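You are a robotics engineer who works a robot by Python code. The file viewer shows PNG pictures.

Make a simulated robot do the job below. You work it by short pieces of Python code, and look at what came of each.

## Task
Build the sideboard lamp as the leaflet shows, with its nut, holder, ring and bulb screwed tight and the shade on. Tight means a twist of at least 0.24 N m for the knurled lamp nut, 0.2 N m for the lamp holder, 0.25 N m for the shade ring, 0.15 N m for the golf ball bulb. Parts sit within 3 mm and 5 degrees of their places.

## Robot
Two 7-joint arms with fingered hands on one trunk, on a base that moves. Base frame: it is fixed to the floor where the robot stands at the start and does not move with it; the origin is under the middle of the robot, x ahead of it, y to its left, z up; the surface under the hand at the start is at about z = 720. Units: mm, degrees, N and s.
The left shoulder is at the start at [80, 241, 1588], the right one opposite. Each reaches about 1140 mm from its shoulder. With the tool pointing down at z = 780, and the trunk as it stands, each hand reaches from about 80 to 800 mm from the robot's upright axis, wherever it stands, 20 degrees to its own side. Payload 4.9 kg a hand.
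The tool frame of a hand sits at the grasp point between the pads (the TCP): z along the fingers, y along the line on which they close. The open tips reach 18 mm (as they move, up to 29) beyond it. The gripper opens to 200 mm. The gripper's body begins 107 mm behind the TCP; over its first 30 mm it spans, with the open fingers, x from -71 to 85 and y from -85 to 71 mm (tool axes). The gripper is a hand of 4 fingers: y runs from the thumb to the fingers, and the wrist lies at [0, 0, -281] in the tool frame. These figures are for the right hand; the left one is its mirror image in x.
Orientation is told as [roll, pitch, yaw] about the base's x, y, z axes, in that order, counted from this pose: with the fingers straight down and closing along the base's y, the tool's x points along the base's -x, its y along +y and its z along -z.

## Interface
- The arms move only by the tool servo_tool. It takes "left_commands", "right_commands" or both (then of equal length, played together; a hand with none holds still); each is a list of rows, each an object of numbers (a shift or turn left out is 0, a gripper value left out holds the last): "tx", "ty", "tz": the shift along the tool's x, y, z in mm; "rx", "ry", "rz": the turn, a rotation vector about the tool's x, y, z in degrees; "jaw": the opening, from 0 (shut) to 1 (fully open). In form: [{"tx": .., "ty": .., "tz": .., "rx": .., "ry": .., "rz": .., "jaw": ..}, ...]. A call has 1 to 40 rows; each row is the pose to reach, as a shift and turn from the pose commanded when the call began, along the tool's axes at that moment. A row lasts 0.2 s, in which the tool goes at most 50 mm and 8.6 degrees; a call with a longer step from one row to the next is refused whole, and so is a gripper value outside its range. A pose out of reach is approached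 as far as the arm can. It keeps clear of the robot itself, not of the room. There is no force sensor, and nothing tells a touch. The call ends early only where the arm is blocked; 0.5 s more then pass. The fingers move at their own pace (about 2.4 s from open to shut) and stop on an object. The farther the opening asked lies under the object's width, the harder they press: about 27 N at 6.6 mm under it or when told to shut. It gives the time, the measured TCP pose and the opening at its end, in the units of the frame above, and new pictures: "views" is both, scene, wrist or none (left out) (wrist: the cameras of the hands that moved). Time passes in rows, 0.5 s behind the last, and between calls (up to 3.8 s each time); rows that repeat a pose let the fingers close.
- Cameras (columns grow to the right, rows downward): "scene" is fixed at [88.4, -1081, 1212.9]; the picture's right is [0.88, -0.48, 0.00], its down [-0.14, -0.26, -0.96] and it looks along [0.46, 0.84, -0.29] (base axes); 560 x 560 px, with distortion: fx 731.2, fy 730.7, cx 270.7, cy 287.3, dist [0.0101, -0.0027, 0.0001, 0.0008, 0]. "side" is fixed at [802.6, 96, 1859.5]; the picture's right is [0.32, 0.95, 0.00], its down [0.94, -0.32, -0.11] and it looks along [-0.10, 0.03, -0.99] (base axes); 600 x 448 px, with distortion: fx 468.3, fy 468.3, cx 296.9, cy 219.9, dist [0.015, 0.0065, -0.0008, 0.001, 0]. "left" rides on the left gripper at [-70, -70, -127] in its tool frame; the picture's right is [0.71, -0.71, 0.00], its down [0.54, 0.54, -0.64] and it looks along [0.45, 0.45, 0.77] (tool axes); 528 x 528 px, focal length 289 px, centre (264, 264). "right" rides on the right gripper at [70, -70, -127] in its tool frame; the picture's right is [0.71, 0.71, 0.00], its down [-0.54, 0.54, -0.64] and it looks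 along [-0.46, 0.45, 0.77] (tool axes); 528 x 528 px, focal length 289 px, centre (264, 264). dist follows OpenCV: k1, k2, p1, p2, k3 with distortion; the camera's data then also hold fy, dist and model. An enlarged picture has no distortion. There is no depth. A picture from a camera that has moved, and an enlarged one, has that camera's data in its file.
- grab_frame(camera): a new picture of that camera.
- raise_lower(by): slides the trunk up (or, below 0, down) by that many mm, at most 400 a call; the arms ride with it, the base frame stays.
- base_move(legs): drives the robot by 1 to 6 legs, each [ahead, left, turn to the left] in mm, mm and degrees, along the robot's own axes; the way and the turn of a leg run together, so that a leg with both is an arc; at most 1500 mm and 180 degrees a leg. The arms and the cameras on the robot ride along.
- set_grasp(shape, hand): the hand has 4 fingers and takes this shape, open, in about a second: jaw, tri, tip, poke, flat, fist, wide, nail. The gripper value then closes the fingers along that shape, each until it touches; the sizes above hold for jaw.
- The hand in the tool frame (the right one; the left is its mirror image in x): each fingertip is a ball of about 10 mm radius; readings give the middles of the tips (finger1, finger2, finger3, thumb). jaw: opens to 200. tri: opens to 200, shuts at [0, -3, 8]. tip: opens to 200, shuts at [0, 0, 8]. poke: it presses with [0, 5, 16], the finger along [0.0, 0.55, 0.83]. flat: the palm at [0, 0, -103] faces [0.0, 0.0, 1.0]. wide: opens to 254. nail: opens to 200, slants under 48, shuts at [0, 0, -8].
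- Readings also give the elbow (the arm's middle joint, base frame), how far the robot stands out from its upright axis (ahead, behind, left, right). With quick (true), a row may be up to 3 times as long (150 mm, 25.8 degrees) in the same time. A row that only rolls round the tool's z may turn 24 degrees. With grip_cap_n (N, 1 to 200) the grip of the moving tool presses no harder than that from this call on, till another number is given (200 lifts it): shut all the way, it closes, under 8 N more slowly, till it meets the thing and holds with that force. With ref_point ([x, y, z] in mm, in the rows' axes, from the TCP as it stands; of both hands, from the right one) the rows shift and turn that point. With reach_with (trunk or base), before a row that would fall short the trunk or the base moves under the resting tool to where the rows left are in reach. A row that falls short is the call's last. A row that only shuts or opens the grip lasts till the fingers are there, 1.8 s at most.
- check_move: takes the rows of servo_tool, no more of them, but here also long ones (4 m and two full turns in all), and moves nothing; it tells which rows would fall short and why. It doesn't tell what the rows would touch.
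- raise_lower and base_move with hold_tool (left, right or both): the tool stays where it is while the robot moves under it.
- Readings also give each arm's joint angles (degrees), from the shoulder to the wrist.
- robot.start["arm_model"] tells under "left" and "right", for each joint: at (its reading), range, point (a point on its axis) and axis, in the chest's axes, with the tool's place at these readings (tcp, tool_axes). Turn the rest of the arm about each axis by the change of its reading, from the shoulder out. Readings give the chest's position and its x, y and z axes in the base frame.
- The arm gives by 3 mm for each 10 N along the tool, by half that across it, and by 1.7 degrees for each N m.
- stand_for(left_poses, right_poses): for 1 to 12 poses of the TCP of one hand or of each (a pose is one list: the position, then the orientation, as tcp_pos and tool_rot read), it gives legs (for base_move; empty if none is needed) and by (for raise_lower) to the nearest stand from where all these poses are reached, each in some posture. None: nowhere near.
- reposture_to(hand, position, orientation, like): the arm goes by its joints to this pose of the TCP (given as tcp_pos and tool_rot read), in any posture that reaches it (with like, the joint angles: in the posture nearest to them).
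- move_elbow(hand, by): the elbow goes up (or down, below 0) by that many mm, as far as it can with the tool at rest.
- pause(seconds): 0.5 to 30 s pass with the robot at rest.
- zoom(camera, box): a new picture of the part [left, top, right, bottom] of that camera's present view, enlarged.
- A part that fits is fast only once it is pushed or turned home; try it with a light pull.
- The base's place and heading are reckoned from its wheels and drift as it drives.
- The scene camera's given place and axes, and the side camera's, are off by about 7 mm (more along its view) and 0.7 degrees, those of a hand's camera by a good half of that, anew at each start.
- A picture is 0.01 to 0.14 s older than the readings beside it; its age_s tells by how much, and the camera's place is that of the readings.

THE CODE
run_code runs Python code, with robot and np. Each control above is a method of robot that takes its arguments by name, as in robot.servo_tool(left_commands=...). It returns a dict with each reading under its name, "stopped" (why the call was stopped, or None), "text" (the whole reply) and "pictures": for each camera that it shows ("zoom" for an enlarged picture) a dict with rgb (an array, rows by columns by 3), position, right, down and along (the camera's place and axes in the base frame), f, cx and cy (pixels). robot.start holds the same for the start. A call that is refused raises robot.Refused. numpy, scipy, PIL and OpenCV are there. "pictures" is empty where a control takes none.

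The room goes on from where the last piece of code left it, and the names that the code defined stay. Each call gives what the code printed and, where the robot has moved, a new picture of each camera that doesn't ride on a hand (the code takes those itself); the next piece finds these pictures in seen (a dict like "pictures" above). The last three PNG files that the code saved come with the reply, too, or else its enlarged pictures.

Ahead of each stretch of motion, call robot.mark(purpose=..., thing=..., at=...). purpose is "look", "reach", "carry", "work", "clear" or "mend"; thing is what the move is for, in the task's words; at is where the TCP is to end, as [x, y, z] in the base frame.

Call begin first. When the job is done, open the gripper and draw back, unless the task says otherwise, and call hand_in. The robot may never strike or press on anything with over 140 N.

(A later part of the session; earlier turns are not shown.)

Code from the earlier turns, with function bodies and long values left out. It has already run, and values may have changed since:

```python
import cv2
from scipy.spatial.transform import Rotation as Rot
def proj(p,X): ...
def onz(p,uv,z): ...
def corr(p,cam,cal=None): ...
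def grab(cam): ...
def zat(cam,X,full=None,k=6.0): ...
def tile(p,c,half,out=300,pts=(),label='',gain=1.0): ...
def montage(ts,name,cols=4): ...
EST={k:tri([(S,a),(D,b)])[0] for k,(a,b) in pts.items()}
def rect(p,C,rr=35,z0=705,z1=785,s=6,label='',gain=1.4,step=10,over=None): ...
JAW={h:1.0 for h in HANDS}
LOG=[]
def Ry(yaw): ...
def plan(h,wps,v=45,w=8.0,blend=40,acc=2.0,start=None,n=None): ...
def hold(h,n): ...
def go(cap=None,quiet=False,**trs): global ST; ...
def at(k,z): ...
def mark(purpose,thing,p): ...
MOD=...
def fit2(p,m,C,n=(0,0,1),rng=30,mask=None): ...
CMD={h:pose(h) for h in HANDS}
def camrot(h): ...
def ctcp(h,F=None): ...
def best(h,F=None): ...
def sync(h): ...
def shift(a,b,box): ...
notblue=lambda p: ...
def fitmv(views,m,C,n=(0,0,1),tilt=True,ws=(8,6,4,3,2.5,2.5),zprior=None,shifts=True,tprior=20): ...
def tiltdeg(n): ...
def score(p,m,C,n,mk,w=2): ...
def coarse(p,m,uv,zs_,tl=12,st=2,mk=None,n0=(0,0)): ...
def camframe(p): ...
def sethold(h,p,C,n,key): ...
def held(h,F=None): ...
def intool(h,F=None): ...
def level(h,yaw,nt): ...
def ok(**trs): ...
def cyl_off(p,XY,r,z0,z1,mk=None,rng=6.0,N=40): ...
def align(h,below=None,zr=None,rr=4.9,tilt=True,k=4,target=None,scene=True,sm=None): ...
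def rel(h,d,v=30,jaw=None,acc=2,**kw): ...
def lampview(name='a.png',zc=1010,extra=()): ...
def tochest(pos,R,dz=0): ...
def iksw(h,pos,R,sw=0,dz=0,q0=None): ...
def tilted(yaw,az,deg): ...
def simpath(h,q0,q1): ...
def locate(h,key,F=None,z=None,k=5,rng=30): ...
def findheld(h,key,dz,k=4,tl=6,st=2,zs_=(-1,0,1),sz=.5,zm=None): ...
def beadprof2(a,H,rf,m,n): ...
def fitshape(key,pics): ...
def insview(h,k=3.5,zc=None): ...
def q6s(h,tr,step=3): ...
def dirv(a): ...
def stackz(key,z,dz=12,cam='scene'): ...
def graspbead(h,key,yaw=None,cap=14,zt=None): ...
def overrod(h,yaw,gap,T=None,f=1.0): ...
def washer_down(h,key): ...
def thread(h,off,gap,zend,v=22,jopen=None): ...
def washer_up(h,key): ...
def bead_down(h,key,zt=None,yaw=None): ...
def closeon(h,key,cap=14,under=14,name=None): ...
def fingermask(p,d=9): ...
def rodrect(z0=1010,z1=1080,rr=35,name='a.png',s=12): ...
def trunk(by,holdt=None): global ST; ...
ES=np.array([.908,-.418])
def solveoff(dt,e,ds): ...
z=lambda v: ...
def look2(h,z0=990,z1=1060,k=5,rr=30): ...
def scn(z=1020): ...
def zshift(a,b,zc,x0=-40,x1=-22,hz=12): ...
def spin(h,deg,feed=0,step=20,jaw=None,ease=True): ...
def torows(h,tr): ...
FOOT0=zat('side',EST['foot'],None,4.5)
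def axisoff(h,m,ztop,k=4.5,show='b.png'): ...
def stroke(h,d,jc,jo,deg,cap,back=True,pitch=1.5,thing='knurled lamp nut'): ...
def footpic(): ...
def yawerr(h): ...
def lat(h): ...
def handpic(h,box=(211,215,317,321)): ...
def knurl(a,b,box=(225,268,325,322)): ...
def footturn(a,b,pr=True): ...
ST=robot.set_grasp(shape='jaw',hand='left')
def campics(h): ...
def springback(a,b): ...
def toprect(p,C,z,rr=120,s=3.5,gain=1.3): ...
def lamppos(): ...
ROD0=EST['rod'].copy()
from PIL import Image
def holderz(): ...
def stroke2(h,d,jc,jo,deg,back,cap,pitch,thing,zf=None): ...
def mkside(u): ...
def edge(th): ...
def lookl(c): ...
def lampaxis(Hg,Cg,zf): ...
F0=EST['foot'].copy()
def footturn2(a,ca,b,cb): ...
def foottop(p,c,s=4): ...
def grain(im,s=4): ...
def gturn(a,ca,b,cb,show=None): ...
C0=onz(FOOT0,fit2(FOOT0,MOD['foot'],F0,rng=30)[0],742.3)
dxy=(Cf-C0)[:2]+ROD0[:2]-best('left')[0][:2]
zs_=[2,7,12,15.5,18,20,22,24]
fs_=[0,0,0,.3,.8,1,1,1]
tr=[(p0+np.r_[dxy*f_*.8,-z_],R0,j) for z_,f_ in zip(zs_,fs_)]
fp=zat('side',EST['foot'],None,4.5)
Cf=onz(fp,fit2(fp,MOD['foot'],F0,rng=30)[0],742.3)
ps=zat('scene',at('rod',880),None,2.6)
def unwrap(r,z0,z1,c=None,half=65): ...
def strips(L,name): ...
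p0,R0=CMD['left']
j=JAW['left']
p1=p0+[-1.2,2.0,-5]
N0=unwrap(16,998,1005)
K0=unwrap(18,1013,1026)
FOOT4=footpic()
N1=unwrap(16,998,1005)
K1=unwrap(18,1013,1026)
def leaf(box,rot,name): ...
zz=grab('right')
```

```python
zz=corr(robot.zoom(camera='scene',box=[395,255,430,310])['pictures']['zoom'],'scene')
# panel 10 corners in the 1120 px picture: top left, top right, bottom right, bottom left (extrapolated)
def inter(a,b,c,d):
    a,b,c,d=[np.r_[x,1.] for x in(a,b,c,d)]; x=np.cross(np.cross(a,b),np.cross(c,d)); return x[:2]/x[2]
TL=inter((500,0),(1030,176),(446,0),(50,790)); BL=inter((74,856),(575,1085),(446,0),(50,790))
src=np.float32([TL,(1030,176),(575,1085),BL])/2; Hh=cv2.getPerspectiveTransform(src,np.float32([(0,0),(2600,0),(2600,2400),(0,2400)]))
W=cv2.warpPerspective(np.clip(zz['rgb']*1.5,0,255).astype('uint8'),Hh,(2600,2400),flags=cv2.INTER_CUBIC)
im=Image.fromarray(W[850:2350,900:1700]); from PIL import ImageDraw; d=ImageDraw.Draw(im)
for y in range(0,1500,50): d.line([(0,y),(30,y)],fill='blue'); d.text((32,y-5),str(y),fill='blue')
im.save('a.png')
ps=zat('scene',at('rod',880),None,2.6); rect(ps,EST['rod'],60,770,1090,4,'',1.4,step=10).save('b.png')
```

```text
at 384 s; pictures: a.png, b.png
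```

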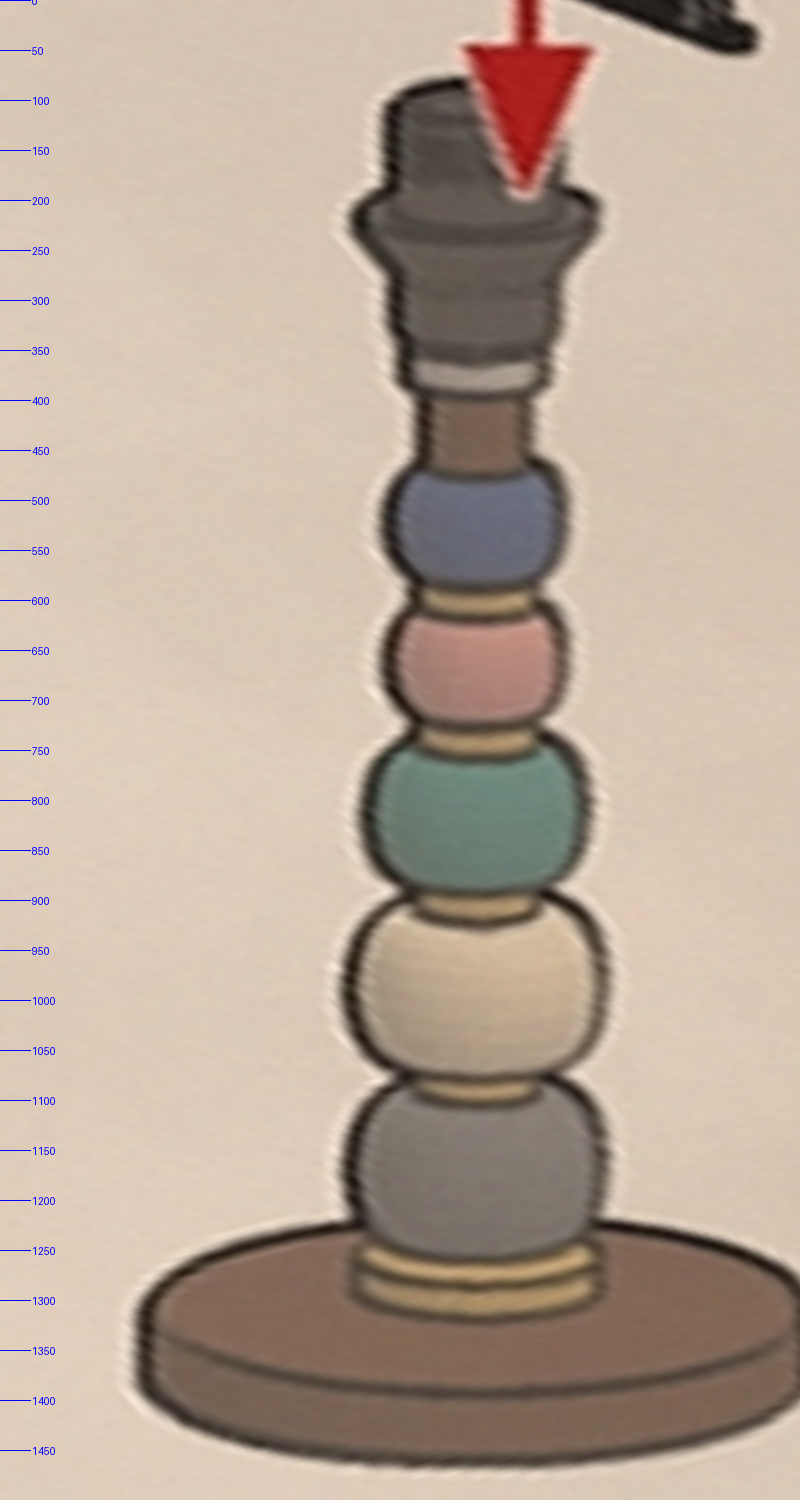

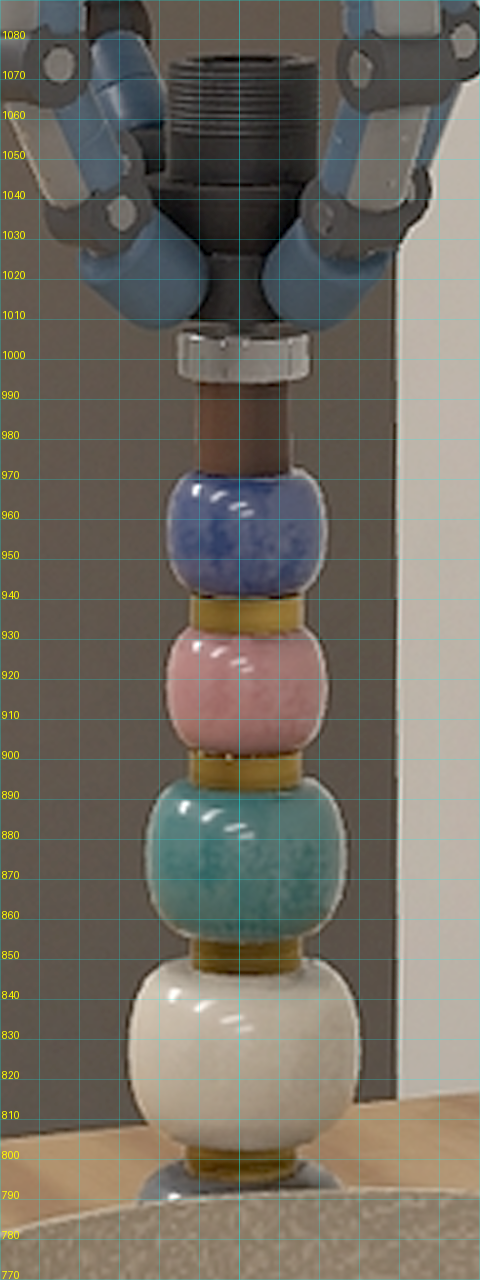

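```python
for c,s in LOG:
    if abs(s['left_tool_rot'][0])+abs(s['left_tool_rot'][1])>20: print(s['time_s'],s['left_tcp_pos'],s['left_tool_rot'],s['left_joint angles'],s['left_elbow'],c['left'][0],'| R',s['right_tcp_pos'],s['right_tool_rot'][2],s['right_joint angles'],s['right_elbow'],s['chest position'][2])
print(MOD['spider'],MOD['ring'])
X,dxy,q,obs=locate('right','spider'); print(X,dxy,q,best('right')[0])
F=grab('right'); B=zat('right',EST['spider'],F,3.5); uv,u,q,d=fit2(B,MOD['spider'],X,rng=20,mask=fingermask(B)); tile(B,(264,264),264,800,[(u,'red')],'',1.2).save('a.png')
```

```text
286.9 [751.2, 505.8, 778.2] [-32.8, -28.2, 15.7] [-18.9, 15.4, 48.3, 50.9, 35.7, -60.1, 34.7] [318.3, 417.2, 1217.8] [750.66 503.78 777.  ] | R [798.8, 466.0, 1016.3] -107.2 [-51.6, 43.8, 43.7, 54.5, -28.7, -89.0, 49.9] [457.8, 222.1, 1343.6] 1643.3
288.1 [750.8, 504.7, 765.7] [-32.7, -28.4, 15.7] [-16.8, 17.0, 48.4, 46.6, 35.2, -58.4, 31.8] [330.6, 419.8, 1226.3] [752.63 501.24 762.  ] | R [798.4, 466.1, 1016.3] -107.2 [-51.5, 43.9, 43.7, 54.3, -28.7, -88.9, 49.9] [457.8, 222.1, 1343.6] 1642.2
289.0 [751.4, 505.5, 764.8] [-32.9, -28.4, 15.7] [-16.0, 17.5, 48.4, 45.5, 35.0, -58.3, 31.0] [330.9, 424.0, 1229.4] [752.63 501.24 758.6 ] | R [798.3, 465.8, 1016.3] -107.1 [-51.3, 44.0, 43.7, 54.0, -28.7, -88.7, 50.0] [459.7, 224.2, 1343.3] 1642.4
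290.1 [751.5, 505.5, 764.8] [-32.9, -28.4, 15.7] [-15.9, 17.6, 48.4, 45.5, 35.0, -58.4, 31.0] [330.9, 424.0, 1229.4] [752.63 501.24 758.6 ] | R [795.3, 466.4, 1015.6] -121.9 [-52.3, 44.4, 46.1, 54.4, -30.1, -88.3, 63.7] [456.6, 226.2, 1342.9] 1642.3
290.7 [751.5, 505.5, 764.8] [-32.9, -28.4, 15.7] [-15.9, 17.6, 48.4, 45.5, 35.0, -58.4, 31.0] [331.6, 422.6, 1221.1] [752.63 501.24 758.6 ] | R [795.3, 466.7, 1015.3] -121.7 [-52.3, 44.4, 46.0, 54.3, -30.1, -88.2, 63.7] [456.6, 226.2, 1342.9] 1642.3
291.6 [751.5, 505.6, 764.8] [-32.9, -28.4, 15.7] [-16.0, 17.5, 48.4, 45.6, 35.0, -58.4, 31.1] [331.6, 422.6, 1221.1] [752.63 501.24 758.6 ] | R [795.7, 466.9, 1015.1] -135.5 [-53.5, 45.8, 50.1, 53.8, -33.3, -87.5, 76.1] [452.3, 234.9, 1350.6] 1641.9
292.6 [751.5, 505.6, 764.8] [-32.9, -28.4, 15.7] [-16.0, 17.5, 48.4, 45.7, 35.0, -58.4, 31.2] [334.4, 423.2, 1224.7] [752.63 501.24 758.6 ] | R [795.5, 466.7, 1015.2] -149.1 [-54.4, 46.1, 52.2, 54.3, -34.7, -87.0, 88.9] [450.5, 239.1, 1350.3] 1641.9
293.7 [751.6, 505.6, 764.8] [-32.9, -28.4, 15.7] [-16.0, 17.5, 48.4, 45.7, 35.0, -58.4, 31.2] [334.4, 423.2, 1224.7] [752.63 501.24 758.6 ] | R [798.7, 467.1, 1014.8] -162.7 [-54.7, 47.1, 54.1, 53.6, -36.4, -86.5, 101.9] [449.6, 238.9, 1355.8] 1642.0
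295.8 [751.6, 505.5, 764.8] [-32.9, -28.5, 15.7] [-15.9, 17.6, 48.4, 45.5, 34.9, -58.3, 31.1] [334.1, 425.9, 1224.3] [752.63 501.24 758.6 ] | R [799.0, 465.4, 1016.9] -163.8 [-54.6, 47.2, 54.2, 53.6, -36.7, -86.5, 103.0] [449.2, 241.0, 1353.4] 1642.0
{'prof': [(27.6, 0), (28, -0.4), (28, -12)], 'circ': [(27.6, 0), (20.3, -1)], 'H': 12, 'R': 28} {'prof': [(27.5, 0), (28, -0.5), (28, -12), (27.5, -12.5)], 'circ': [(21.3, 0)], 'H': 12.5, 'R': 28}
[ 618.7  -296.29  729.  ] [ 3.73 -1.95] 0.8830309392455843 [ 614.66 -293.88  791.66]
at 384 s; pictures: a.png
```

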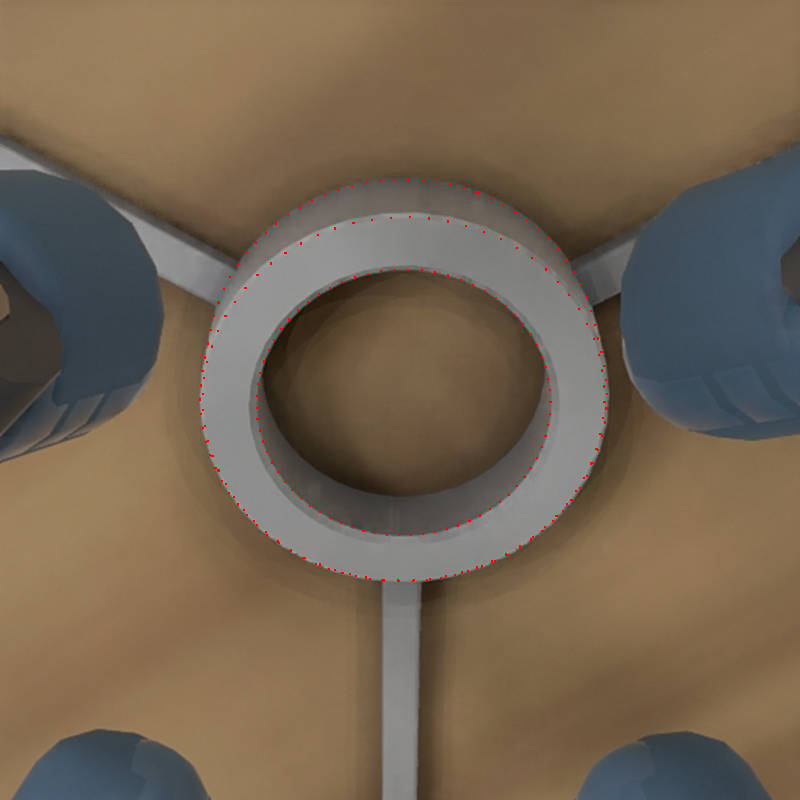

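```python
PL=np.r_[EST['rod'][:2]+60*dirv(142)[:2],762]
for dz in (0,-50,-80,-100):
    print(dz,'L',iksw('left',PL,tilted(-83,-38,42),20,dz))
    for z in (1070,1150,1200): print('    R',z,iksw('right',at('rod',z),Ry(-70),15,dz))
    print('    ring',iksw('right',np.array([475,103,739.]),Ry(0),15,dz), iksw('right',np.array([560,250,1050.]),Ry(0),15,dz))
```

```text
0 L (array([  19.,   35., -128.,   11.,  200.,  -29.,  -88.]), 41.5, array([ 386.,  499., 1364.]))
    R 1070 (array([-25.,  43., -20.,  42.,  13., -83.,  33.]), 0.0, array([ 547.,  153., 1443.]))
    R 1150 (array([-22.,  42., -21.,  56.,  14., -95.,  35.]), 0.0, array([ 551.,  138., 1435.]))
    R 1200 (array([ -21.,   42.,  -21.,   62.,   14., -102.,   36.]), 0.0, array([ 557.,  136., 1439.]))
    ring (array([-62., -15.,  18.,  68.,   6., -54., -34.]), 0.0, array([ 298., -150., 1301.])) (array([-105.,  -12.,   59.,  106.,   11., -100.,  -26.]), 0.0, array([ 370., -117., 1302.]))
-50 L (array([  20.,   37., -131.,   11.,  200.,  -34.,  -85.]), 5.0, array([ 395.,  510., 1322.]))
    R 1070 (array([-23.,  42., -21.,  51.,  14., -91.,  34.]), 0.0, array([ 549.,  141., 1386.]))
    R 1150 (array([ -21.,   42.,  -21.,   62.,   14., -102.,   36.]), 0.0, array([ 557.,  136., 1389.]))
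    R 1200 (array([ -21.,   44.,  -21.,   66.,   15., -108.,   36.]), 0.0, array([ 565.,  139., 1398.]))
    ring (array([-58., -19.,  15.,  80.,   6., -61., -34.]), 0.0, array([ 282., -180., 1258.])) (array([-110.,  -12.,   65.,  112.,   12., -107.,  -25.]), 0.0, array([ 378., -114., 1253.]))
-80 L (array([ 29.,  20., -35.,  35.,  71., -43., -53.]), 0.0, array([ 322.,  507., 1256.]))
    R 1070 (array([-22.,  42., -21.,  56.,  14., -95.,  35.]), 0.0, array([ 551.,  138., 1355.]))
    R 1150 (array([ -21.,   43.,  -21.,   65.,   15., -105.,   36.]), 0.0, array([ 562.,  138., 1364.]))
    R 1200 (array([ -21.,   45.,  -21.,   68.,   16., -111.,   37.]), 0.0, array([ 570.,  142., 1375.]))
    ring (array([-57., -21.,  14.,  86.,   6., -66., -33.]), 0.0, array([ 275., -195., 1232.])) (array([-115.,  -12.,   70.,  116.,   13., -111.,  -25.]), 0.0, array([ 384., -109., 1224.]))
-100 L (array([ 37.,  18., -42.,  44.,  66., -45., -46.]), 0.0, array([ 296.,  506., 1227.]))
    R 1070 (array([-22.,  42., -21.,  58.,  14., -98.,  35.]), 0.0, array([ 553.,  137., 1336.]))
    R 1150 (array([ -21.,   44.,  -21.,   66.,   15., -108.,   36.]), 0.0, array([ 565.,  139., 1348.]))
    R 1200 (array([ -21.,   46.,  -21.,   70.,   16., -113.,   37.]), 0.0, array([ 574.,  145., 1361.]))
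    ring (array([-57., -23.,  14.,  90.,   6., -68., -33.]), 0.0, array([ 271., -203., 1215.])) (array([-118.,  -12.,   74.,  118.,   13., -114.,  -24.]), 0.0, array([ 389., -105., 1204.]))
at 384 s; pictures: none, as the robot has not moved
```

```python
p0,R0=CMD['left']; j=JAW['left']; R1=R0@Rot.from_euler('z',-7,degrees=True).as_matrix()
c=at('rod',0); tgt=c+175*np.r_[dirv(142)[:2],0]+[0,0,1085]
mark('clear','lamp holder',tgt)
go(left=[(p0+[0,0,5],R1,j),(p0+[0,0,8],R1,.22),(p0+[0,0,8],R1,.37)]); print(ST['left_fingertips'])
p0,R0=CMD['left']
tr=plan('left',[dict(p=np.r_[p0[:2],1128],blend=18,v=32),dict(p=c+75*np.r_[dirv(142)[:2],0]+[0,0,1126],R=tilted(-150,-38,6),jaw=.3,blend=30),dict(p=tgt,R=tilted(-122,-38,22),jaw=.1)],v=42)
for t in tr: print(t[0]-c,round(t[2],2))
print(ok(left=tr)); rodrect(975,1110,55,'a.png',7)
```

```text
t 386.3 rows 3 chest [165.9, 139.8, 1741.7]
left [ 797.5  470.8 1029.9] [-0.2, 0.1, -163.1] err [-0.71 -1.22 -1.6 ] [ 0.22 -0.04 -0.1 ] w 73.1 q [-8.1, 22.9, -0.2, 68.3, -0.1, -90.9, -80.3]
[[-45.9, 0.6, 7.2], [-0.4, 47.5, 7.9], [45.9, -0.3, 8.4], [0.2, -47.0, 8.0]]
[  -0.79    1.62 1039.09] 0.37
[  -0.79    1.62 1061.86] 0.37
[  -0.79    1.62 1093.  ] 0.37
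[  -4.18    4.21 1123.15] 0.37
[ -32.28   25.68 1126.92] 0.33
[ -61.7    48.28 1122.48] 0.29
[ -81.15   63.4  1114.53] 0.24
[-100.24   78.31 1104.6 ] 0.2
[-119.31   93.22 1094.67] 0.15
[-133.25  104.11 1087.42] 0.11
[-137.9   107.74 1085.  ] 0.1
True
at 386 s; pictures: scene, side, a.png
```

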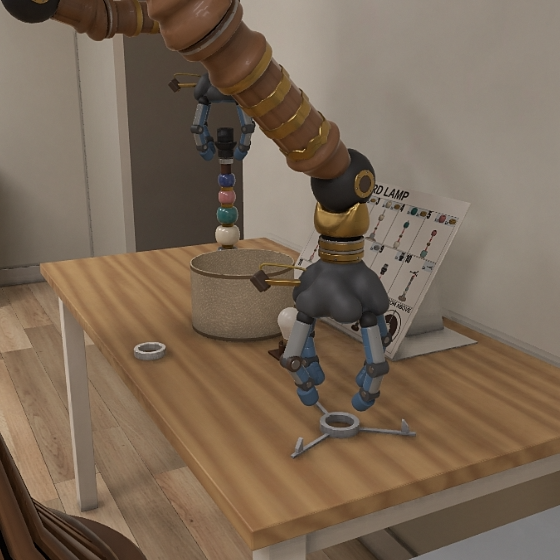

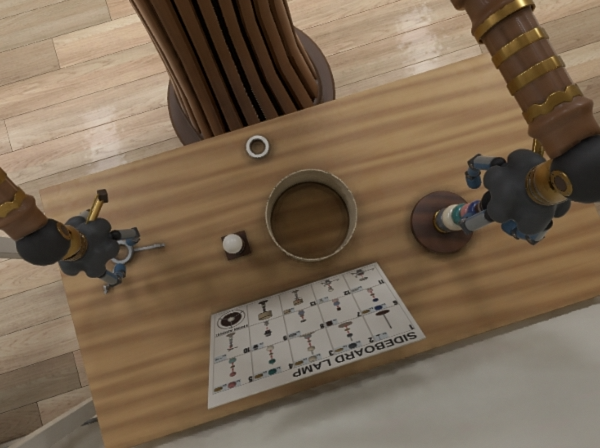

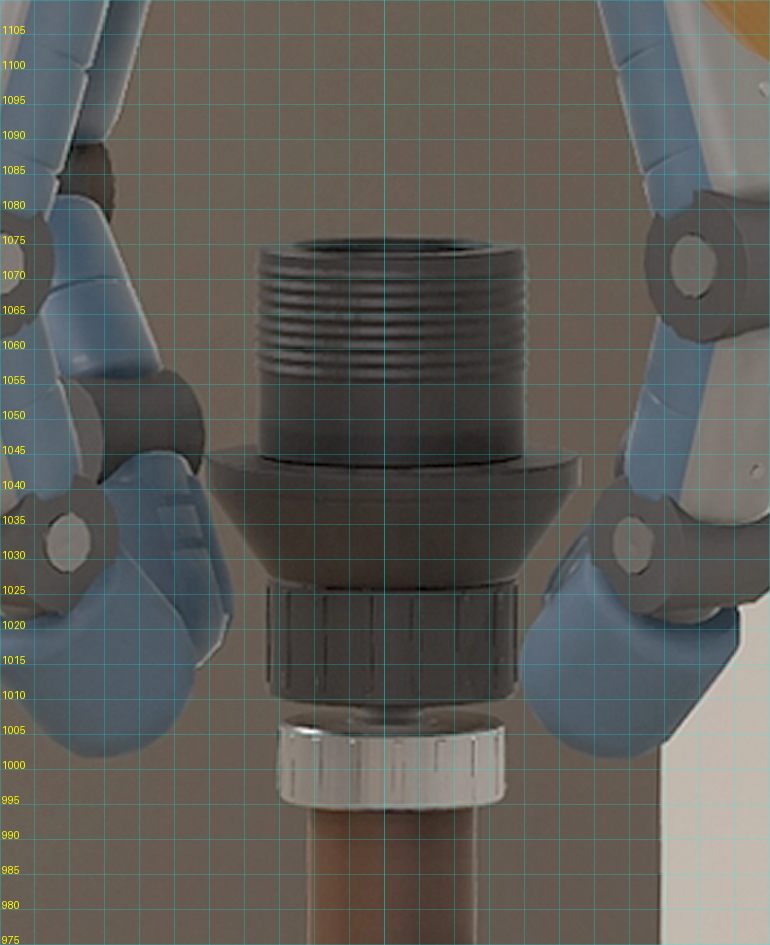

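```python
p0,R0=CMD['left']
tr=plan('left',[dict(p=p0+np.r_[3*np.array(ES),8],blend=3,v=20),dict(p=np.r_[p0[:2]+3*np.array(ES),1128],blend=18,v=32),dict(p=c+75*np.r_[dirv(142)[:2],0]+[0,0,1126],R=tilted(-150,-38,6),jaw=.3,blend=30),dict(p=tgt,R=tilted(-122,-38,22),jaw=.1)],v=42)
go(left=tr)
mark('reach','lamp foot',tgt-[0,0,95]); trunk(-95,'right')
fp=footpic(); Cf=onz(fp,fit2(fp,MOD['foot'],EST['foot'],rng=30)[0],742.3); print('foot',Cf-C0+ROD0*[1,1,0])
print('barrel',cyl_off(zat('scene',at('rod',1050),None,6),EST['rod'],19,1047,1056)[0]); rodrect(975,1110,55,'a.png',7)
```

```text
t 388.9 rows 11 chest [164.0, 139.9, 1742.4]
left [ 659.9  576.6 1085.5] [21.6, -2.3, -122.7] err [-1.2  -1.54  0.5 ] [ 0.11  0.28 -0.28] w 24.9 q [2.2, 2.5, 14.5, 100.1, 20.1, -94.5, -61.5]
trunk None 391.0 [162.7, 139.0, 1646.3]
left [659.6 576.2 989.3] [21.6, -2.3, -122.7] err [ 0.84 -0.01 -0.92] [0.01 0.12 0.03] w 20.5 q [0.4, 2.5, 16.4, 100.1, 19.9, -94.5, -61.5]
right [ 613.9 -294.3  791.6] [0.1, 0.0, -83.8] err [-0.24  0.15  0.15] [-0.   -0.02 -0.04] w 72.5 q [-65.0, -45.4, 49.9, 85.2, 39.4, -58.7, 11.5]
foot [800.32 470.65   0.  ]
barrel 0.7999999999999758
at 391 s; pictures: scene, side, a.png
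```

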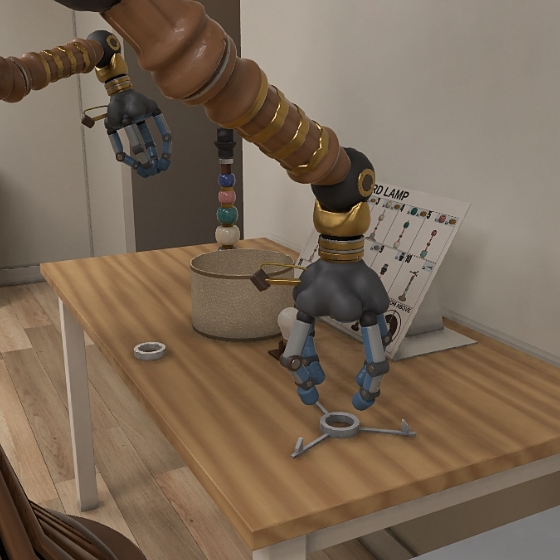

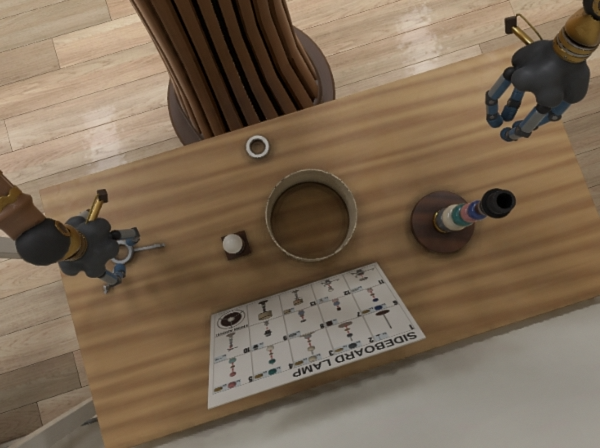

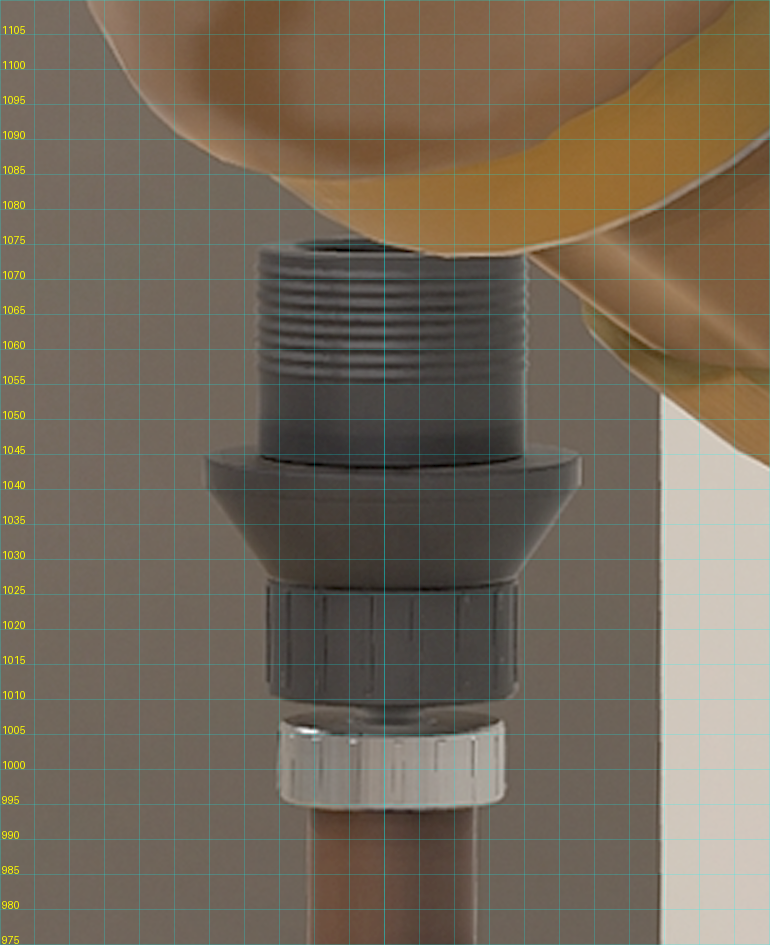

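```python
EST['rod'][:2]=[800.3,470.6]; EST['foot'][:2]=Cf[:2]; HTOP=1074.6
c=at('rod',0); e142=np.r_[dirv(142)[:2],0]; RL=tilted(-83,-38,42)
tl=plan('left',[dict(p=c+112*e142+[0,0,845],R=RL,jaw=0,blend=40),dict(p=c+63*e142+[0,0,777],v=25)],v=42)
X,dxy,q,obs=locate('right','spider'); print(X,dxy,q)
p0,R0=CMD['right']; pr=np.r_[p0[:2]+dxy,748]
trr=plan('right',[dict(p=np.r_[pr[:2],775],blend=8),dict(p=pr,R=Ry(-83.6))],v=12)
print(ok(left=tl,right=trr),len(tl),len(trr))
mark('reach','spider',pr); go(left=tl,right=hold('right',max(0,len(tl)-len(trr)))+trr)
X,dxy,q,obs=locate('right','spider'); print(X,dxy,q,best('right')[0])
F=grab('right'); B=zat('right',EST['spider'],F,1.8); tile(B,(264,264),264,800,[],'',1.2).save('a.png')
Image.fromarray(zat('side',EST['foot'],None,3)['rgb']).save('b.png'); Image.fromarray(grab('left')['rgb']).save('c.png')
```

```text
[ 617.5  -295.95  729.  ] [ 3.2 -1.4] 0.8775816374495314
True 11 6
t 393.7 rows 11 chest [163.1, 139.0, 1646.3]
left [753.8 508.8 777. ] [32.3, -28.0, -91.0] err [ 3.14 -0.59  0.  ] [0.24 0.16 0.3 ] w 0.1 q [0.7, 14.2, 18.8, 47.3, 44.2, -55.5, -51.9]
right [ 618.1 -296.9  745.9] [-0.1, 0.2, -83.8] err [ 0.76 -1.05 -2.1 ] [ 0.19  0.12 -0.2 ] w 72.5 q [-68.1, -41.5, 51.6, 75.8, 40.0, -54.3, 8.0]
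[ 618.96 -296.54  729.  ] [ 0.42 -0.34] 0.8070937143524334 [ 618.37 -296.48  746.48]
at 394 s; pictures: scene, side, a.png, b.png, c.png
```

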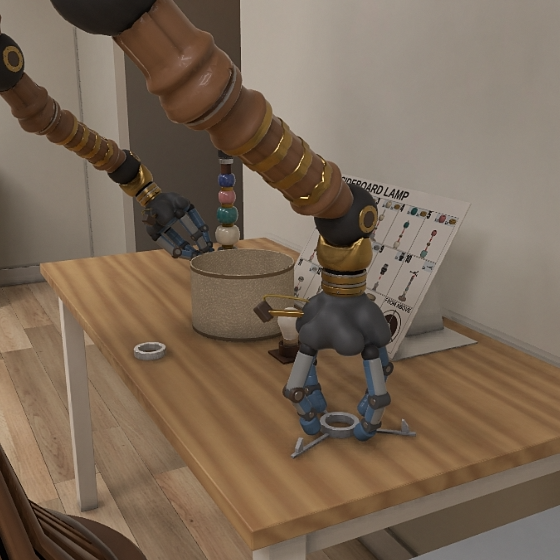

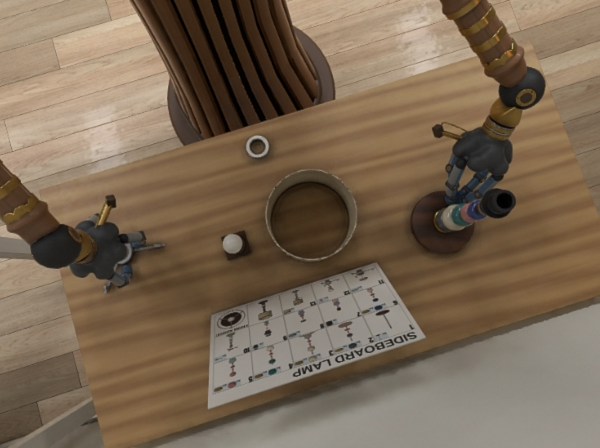

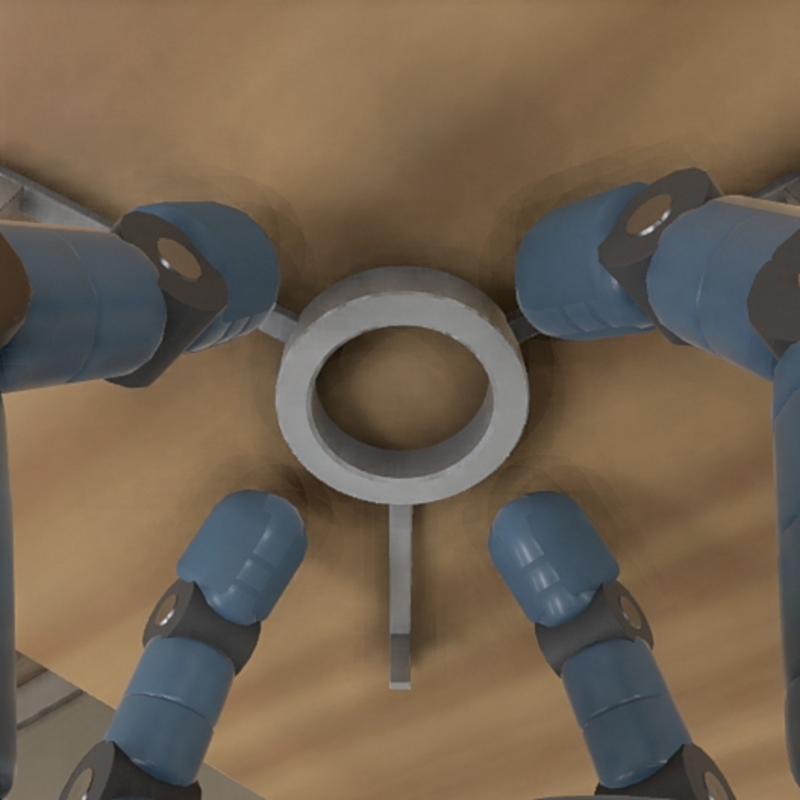

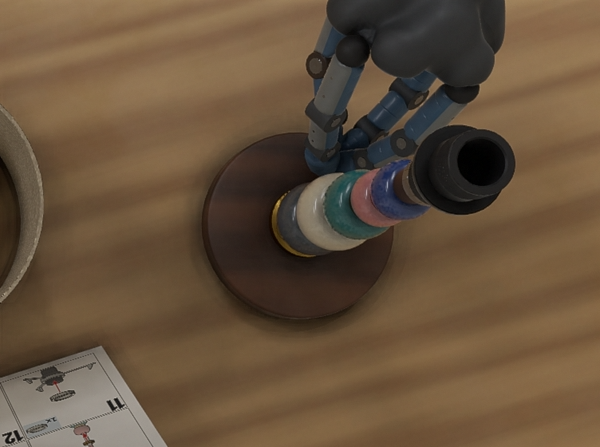

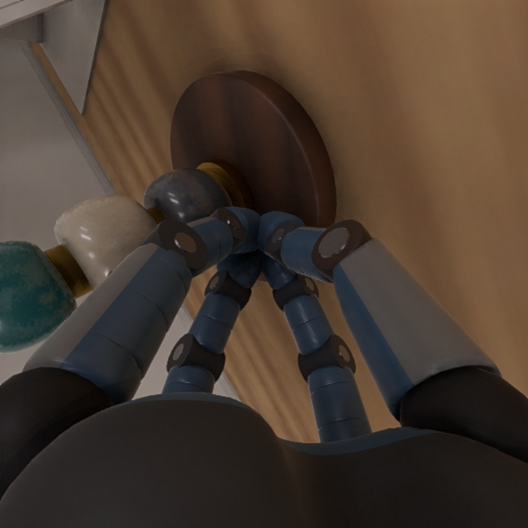

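```python
pl,Rl=CMD['left']; p0,R0=CMD['right']; p1=p0+[.4,-.3,-8]
tl=[(pl+[-1,.7,-z_],Rl,0) for z_ in (6,11,15,17.5)]
mark('reach','spider',p1); go(cap=12,left=tl,right=[(p0+[.4,-.3,-4.5],R0,.36),(p1,R0,.35),(p1,R0,.21),(p1,R0,.21)]); print(ST['right_fingertips'])
mark('carry','spider',p1+[0,0,35]); go(right=[(p1+[0,0,z_],R0,.21) for z_ in (4,12,22,35)]); print(ST['right_fingertips'])
ts=findheld('right','spider',-9.5); montage(ts,'a.png',2)
ps=zat('scene',best('right')[0],None,3); Image.fromarray(ps['rgb']).resize((900,900),Image.LANCZOS).save('b.png')
```

```text
t 395.1 rows 4 chest [160.2, 137.6, 1647.6]
left [750.4 511.3 764.8] [32.5, -28.6, -91.2] err [0.74 1.21 5.3 ] [-0.36 -0.01  0.19] w 0.1 q [2.3, 16.7, 19.3, 41.3, 45.0, -54.2, -55.8]
right [ 619.1 -295.5  739.1] [-0.1, 0.2, -83.8] err [ 1.36  0.65 -0.9 ] [ 0.19  0.12 -0.2 ] w 51.3 q [-69.1, -40.6, 52.2, 73.9, 39.9, -53.6, 7.5]
[[33.8, -0.8, 8.2], [0.5, 34.6, 8.2], [-34.4, -0.1, 7.9], [0.0, -34.1, 6.9]]
t 397.0 rows 4 chest [160.4, 136.4, 1645.3]
right [ 619.7 -296.1  774.8] [-0.2, 0.4, -83.7] err [ 1.96  0.05 -0.2 ] [ 0.38  0.24 -0.1 ] w 51.8 q [-67.0, -44.0, 51.0, 81.4, 40.1, -57.4, 10.2]
[[33.8, -0.8, 8.2], [-0.6, 33.9, 8.1], [-34.4, -0.1, 7.9], [0.0, -34.1, 6.9]]
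right spider top in tool [-0.92 -0.24  9.51] tilt [-0.07 -0.86] [0.88]
  scene shift mm [-1.21 -0.12] 0.71
at 397 s; pictures: scene, side, a.png, b.png
```

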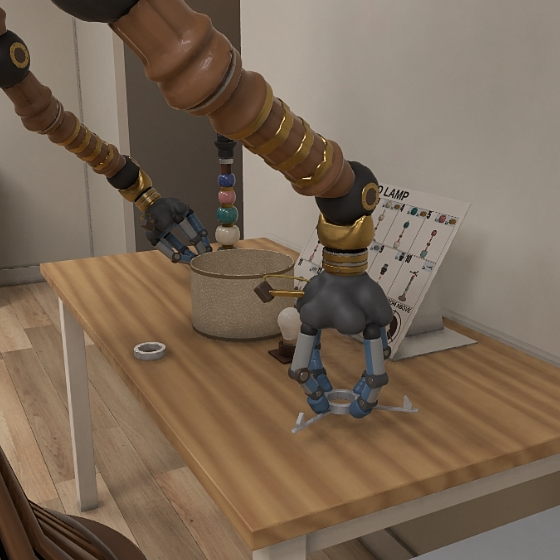

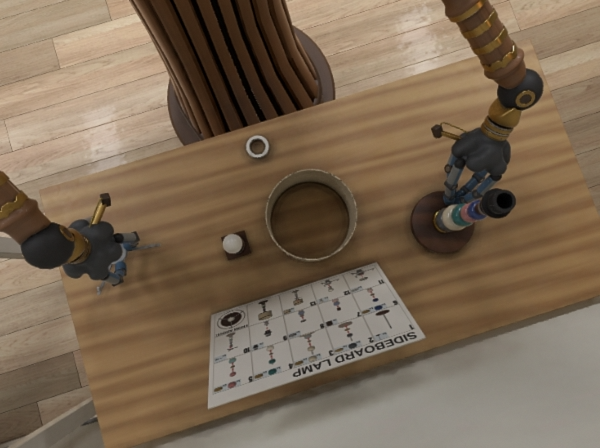

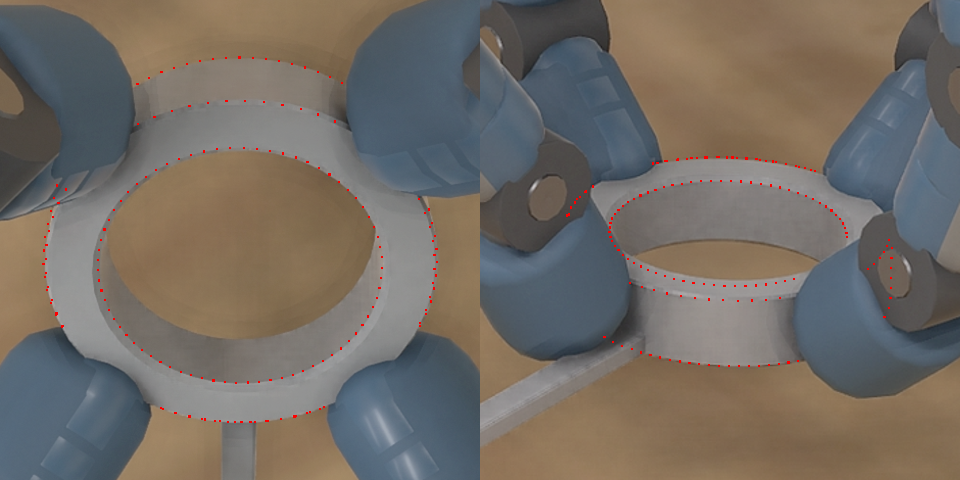

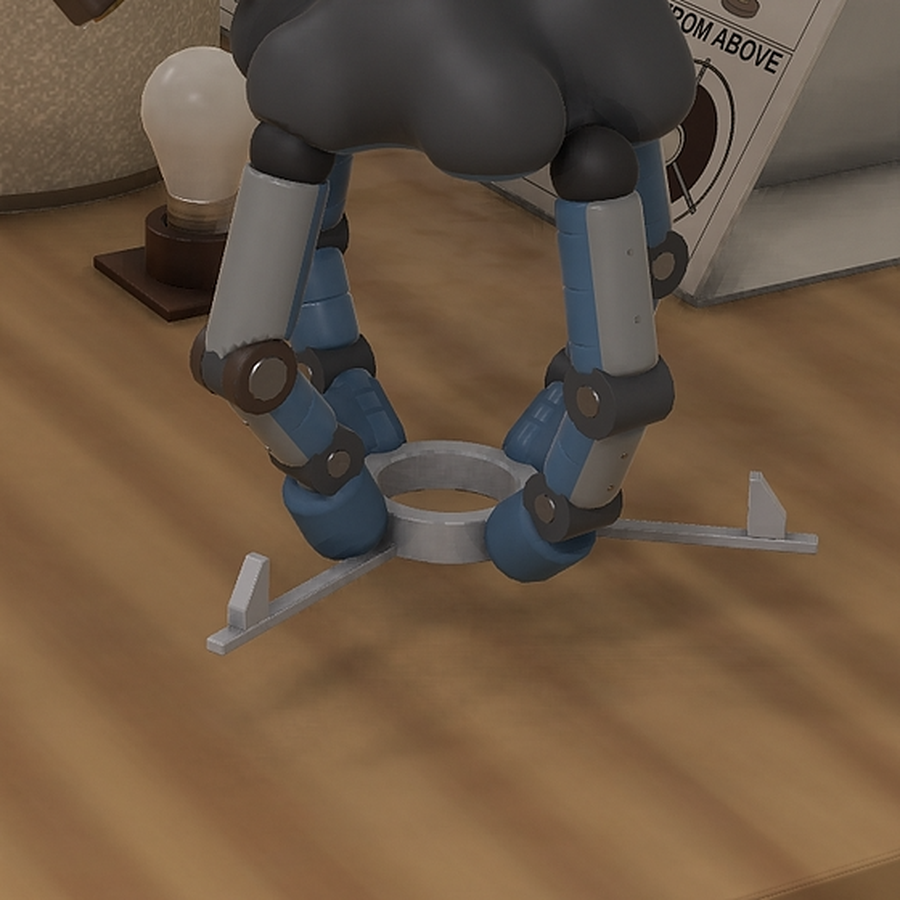

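```python
T=np.r_[EST['rod'][:2],HTOP]
pg,Rg=overrod('right',-70,7,T=T,f=.8); print(pg)
p0,R0=CMD['right']
tr=plan('right',[dict(p=[640,-265,890],blend=70),dict(p=[725,90,1085],blend=120),dict(p=pg+[-18,-85,22],R=Rg,blend=50),dict(p=pg+[0,0,12],blend=10,v=35),dict(p=pg,v=14)],v=47,acc=2.5)
q6s('right',tr); print(len(tr),ok(right=tr))
mark('carry','spider',pg); go(right=tr); print(ST['right_fingertips'])
rodrect(1030,1125,55,'a.png',8)
F=grab('right'); B=zat('right',at('rod',1075),F,3.5); tile(B,(264,264),264,800,[],'',1.5).save('b.png'); print(held('right'))
```

```text
[ 800.32  471.6  1103.11]
right q6 [-78, -92, -102, -112, -118, -119, -114, -104, -103]
24 True
t 401.3 rows 24 chest [163.1, 139.7, 1648.1]
right [ 721.7   74.3 1073.8] [0.1, 0.2, -83.3] err [ -78.62 -397.3   -29.31] [  0.43  -0.71 -13.3 ] w 50.7 q [-105.6, -20.0, 88.2, 115.6, 21.9, -113.0, 35.3]
[[33.8, -0.8, 8.2], [-0.2, 34.4, 7.4], [-32.9, -0.3, 7.2], [0.0, -32.8, 6.5]]
(array([ 721.06,   73.92, 1064.05]), array([-0.02, -0.01,  1.  ]))
at 401 s; pictures: scene, side, a.png, b.png
```

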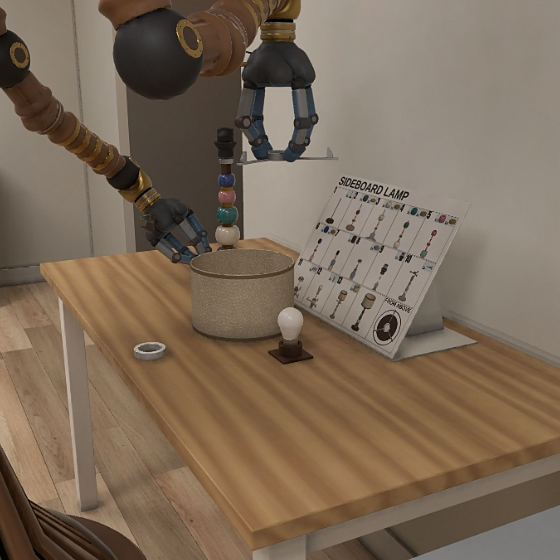

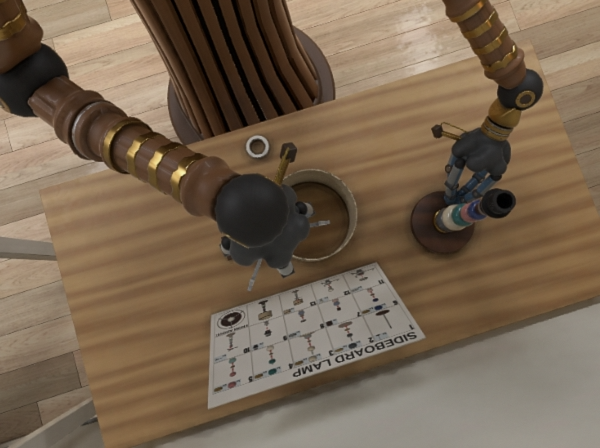

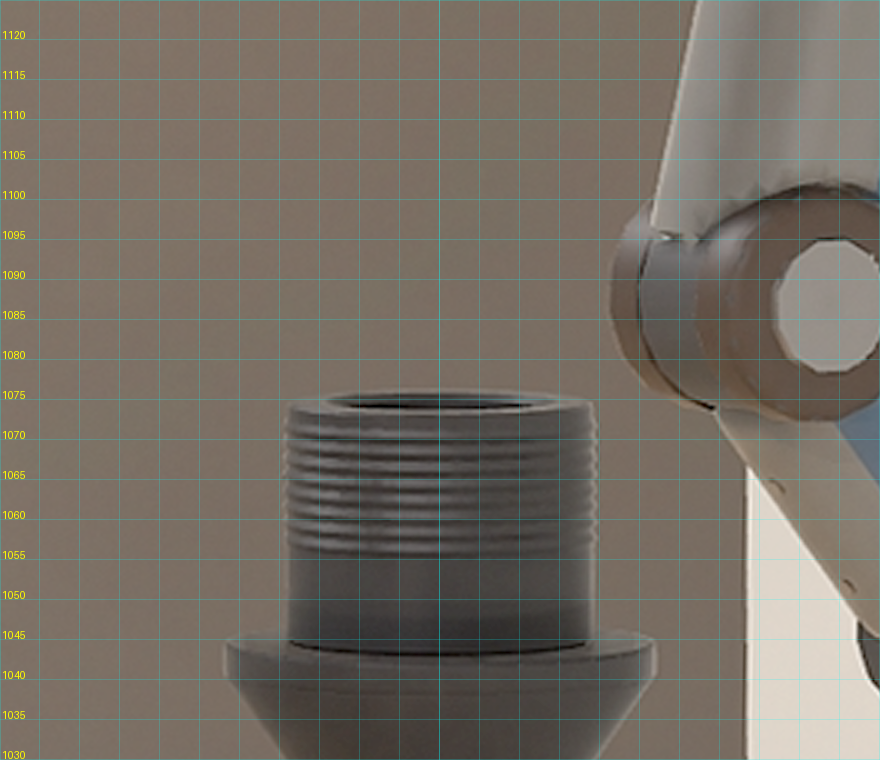

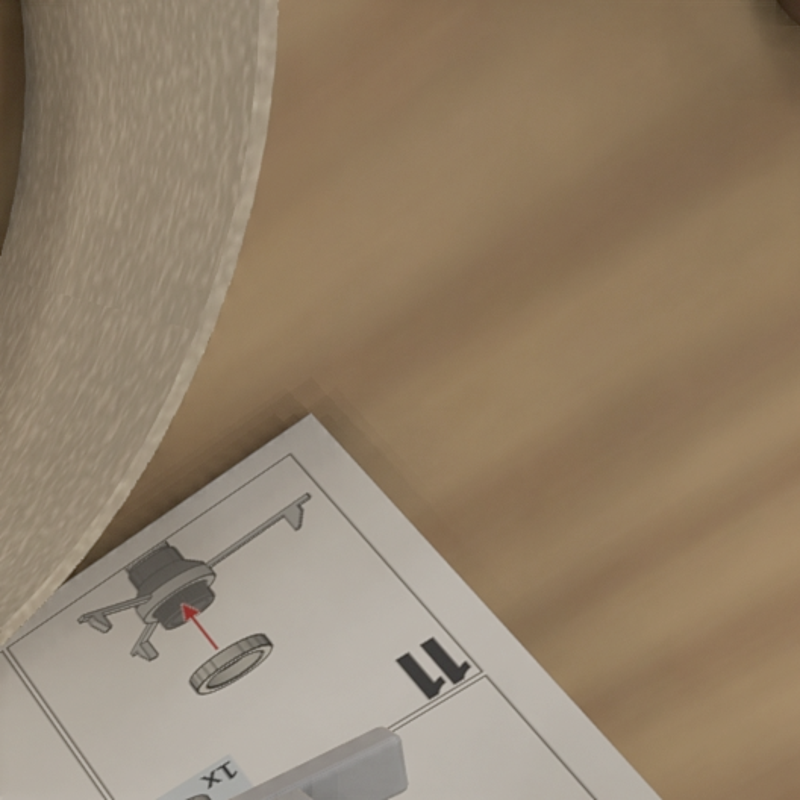

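```python
print(ST['text'][:700]); sync('right'); print(CMD['right'][0])
p0,R0=CMD['right']
tr=plan('right',[dict(p=[765,230,1070],blend=60),dict(p=pg+[-12,-135,20],R=Rg,blend=40),dict(p=pg+[0,0,12],blend=10,v=35),dict(p=pg,v=14)],v=45,acc=2.5)
for t in tr: print(t[0])
q6s('right',tr,1); print(len(tr),ok(right=tr))
```

```text
time_s: 401.3
left_tcp_pos: [749.8, 511.6, 762.5]
left_tool_rot: [32.6, -28.2, -91.3]
left_grip_width: 0.1
left_shape: jaw
left_fingertips: [[-8.4, 0.7, 9.0], [-0.3, 8.5, 10.5], [8.5, 1.3, 8.0], [0.7, -5.6, 8.8]]
left_joint angles: [2.2, 16.4, 19.3, 41.7, 45.1, -54.1, -56.1]
left_elbow: [322.4, 456.8, 1229.8]
right_tcp_pos: [721.7, 74.3, 1073.8]
right_tool_rot: [0.1, 0.2, -83.3]
right_grip_width: 50.7
right_shape: jaw
right_fingertips: [[33.8, -0.8, 8.2], [-0.2, 34.4, 7.4], [-32.9, -0.3, 7.2], [0.0, -32.8, 6.5]]
right_joint angles: [-105.6, -20.0, 88.2, 115.6, 21.9, -113.0, 35.3]
right_elbow: [413.1, -180.3, 1226.6]
right hand out of reach, approached as far as the arm can: row 13 (row 13: j
[ 721.37   74.61 1073.66]
[ 723.58   82.49 1073.47]
[ 730.22  106.11 1072.92]
[ 740.96  144.36 1072.02]
[ 752.51  185.67 1071.42]
[ 763.34  226.82 1076.48]
[ 772.94  266.67 1088.96]
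[ 781.31  304.61 1107.13]
[ 788.07  343.22 1119.14]
[ 791.84  376.27 1120.75]
[ 794.79  409.45 1118.79]
[ 797.74  442.63 1116.82]
[ 800.19  470.14 1112.91]
[ 800.32  471.6  1105.65]
[ 800.32  471.6  1103.11]
right q6 [-117, -117, -116, -115, -114, -114, -115, -114, -113, -110, -107, -104, -103, -103, -103]
right hand would fall short: row 1, 2, 3, 4, 5, 6, 7, 8, 9, 10, 11, 12, 13, 14 (row 1: joint 1, 6 at its end (1 is at the shoulder); short by 7.0 mm and 0.0 degrees; another posture of the arm reaches the last pose; with reach_with the robot looks for a place from which the rows are in reach)
right fingertips at the last pose, as now bent (base frame): [[790.0, 505.0, 1091.0], [833.0, 485.0, 1092.0], [812.0, 442.0, 1091.0], [770.0, 462.0, 1093.0]]
14 False
at 401 s; pictures: scene, side
```

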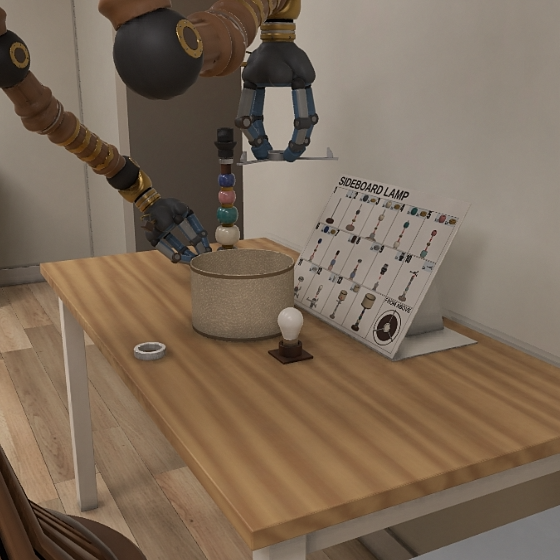

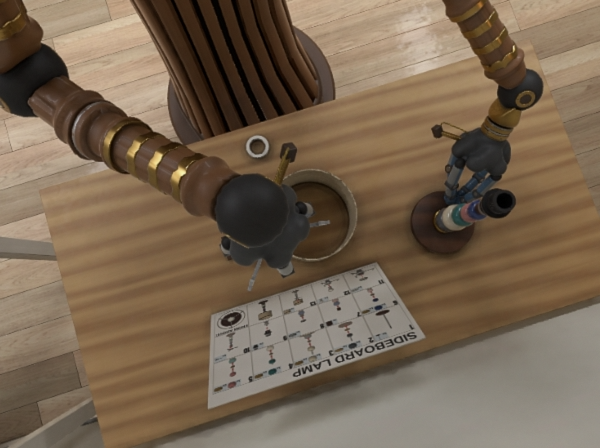

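```python
_go=go
def go(cap=None,quiet=False,**trs):
    r=_go(cap=cap,quiet=quiet,**trs)
    if 'out of reach' in r['text']:
        print('SHORT:',r['text'][r['text'].find('hand out of reach')-6:][:400])
        for h in trs: sync(h)
    return r
for dz,tl_ in ((-15,6),(-25,8),(-35,10)):
    tr=plan('right',[dict(p=p0+[20,35,dz],R=tilted(-82,40,tl_),blend=20),dict(p=[772,235,1060],R=tilted(-76,45,tl_*.7),blend=60),dict(p=pg+[-12,-135,20],R=tilted(-72,45,2),blend=40),dict(p=pg+[0,0,12],R=Rg,blend=10,v=35),dict(p=pg,v=14)],v=45,acc=2.5)
    q6s('right',tr,1); g=ok(right=tr); print(dz,tl_,len(tr),g)
    if g: break
for t in tr: print(t[0])
```

```text
right q6 [-116, -111, -110, -109, -109, -111, -112, -113, -112, -109, -107, -104, -103, -103, -103]
right hand would fall short: row 2, 3, 4 (row 2: joint 1 at its end (1 is at the shoulder); short by 10.0 mm and 1.0 degrees; another posture of the arm reaches the last pose; with reach_with the robot looks for a place from which the rows are in reach)
right fingertips at the last pose, as now bent (base frame): [[790.0, 505.0, 1091.0], [833.0, 485.0, 1092.0], [812.0, 442.0, 1091.0], [770.0, 462.0, 1093.0]]
-15 6 14 False
right q6 [-115, -109, -107, -107, -108, -110, -112, -113, -112, -110, -107, -104, -103, -103, -103]
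right hand would fall short: row 3, 4, 5 (row 3: joint 1 at its end (1 is at the shoulder); short by 26.0 mm and 2.0 degrees; another posture of the arm reaches the last pose; with reach_with the robot looks for a place from which the rows are in reach)
right fingertips at the last pose, as now bent (base frame): [[790.0, 505.0, 1091.0], [833.0, 485.0, 1092.0], [812.0, 442.0, 1091.0], [770.0, 462.0, 1093.0]]
-25 8 14 False
right q6 [-115, -108, -104, -105, -106, -108, -111, -113, -112, -110, -107, -104, -103, -103, -103]
-35 10 14 True
[ 724.56   80.19 1068.08]
[ 734.13   96.95 1051.33]
[ 746.86  132.08 1042.48]
[ 757.28  174.75 1049.75]
[ 767.08  216.97 1059.73]
[ 775.27  257.58 1075.93]
[ 781.76  295.8  1097.76]
[ 787.53  335.51 1116.6 ]
[ 791.27  370.02 1120.98]
[ 794.35  404.46 1119.08]
[ 797.41  438.89 1117.04]
[ 800.13  469.56 1113.43]
[ 800.32  471.6  1105.85]
[ 800.32  471.6  1103.11]
at 401 s; pictures: scene, side
```

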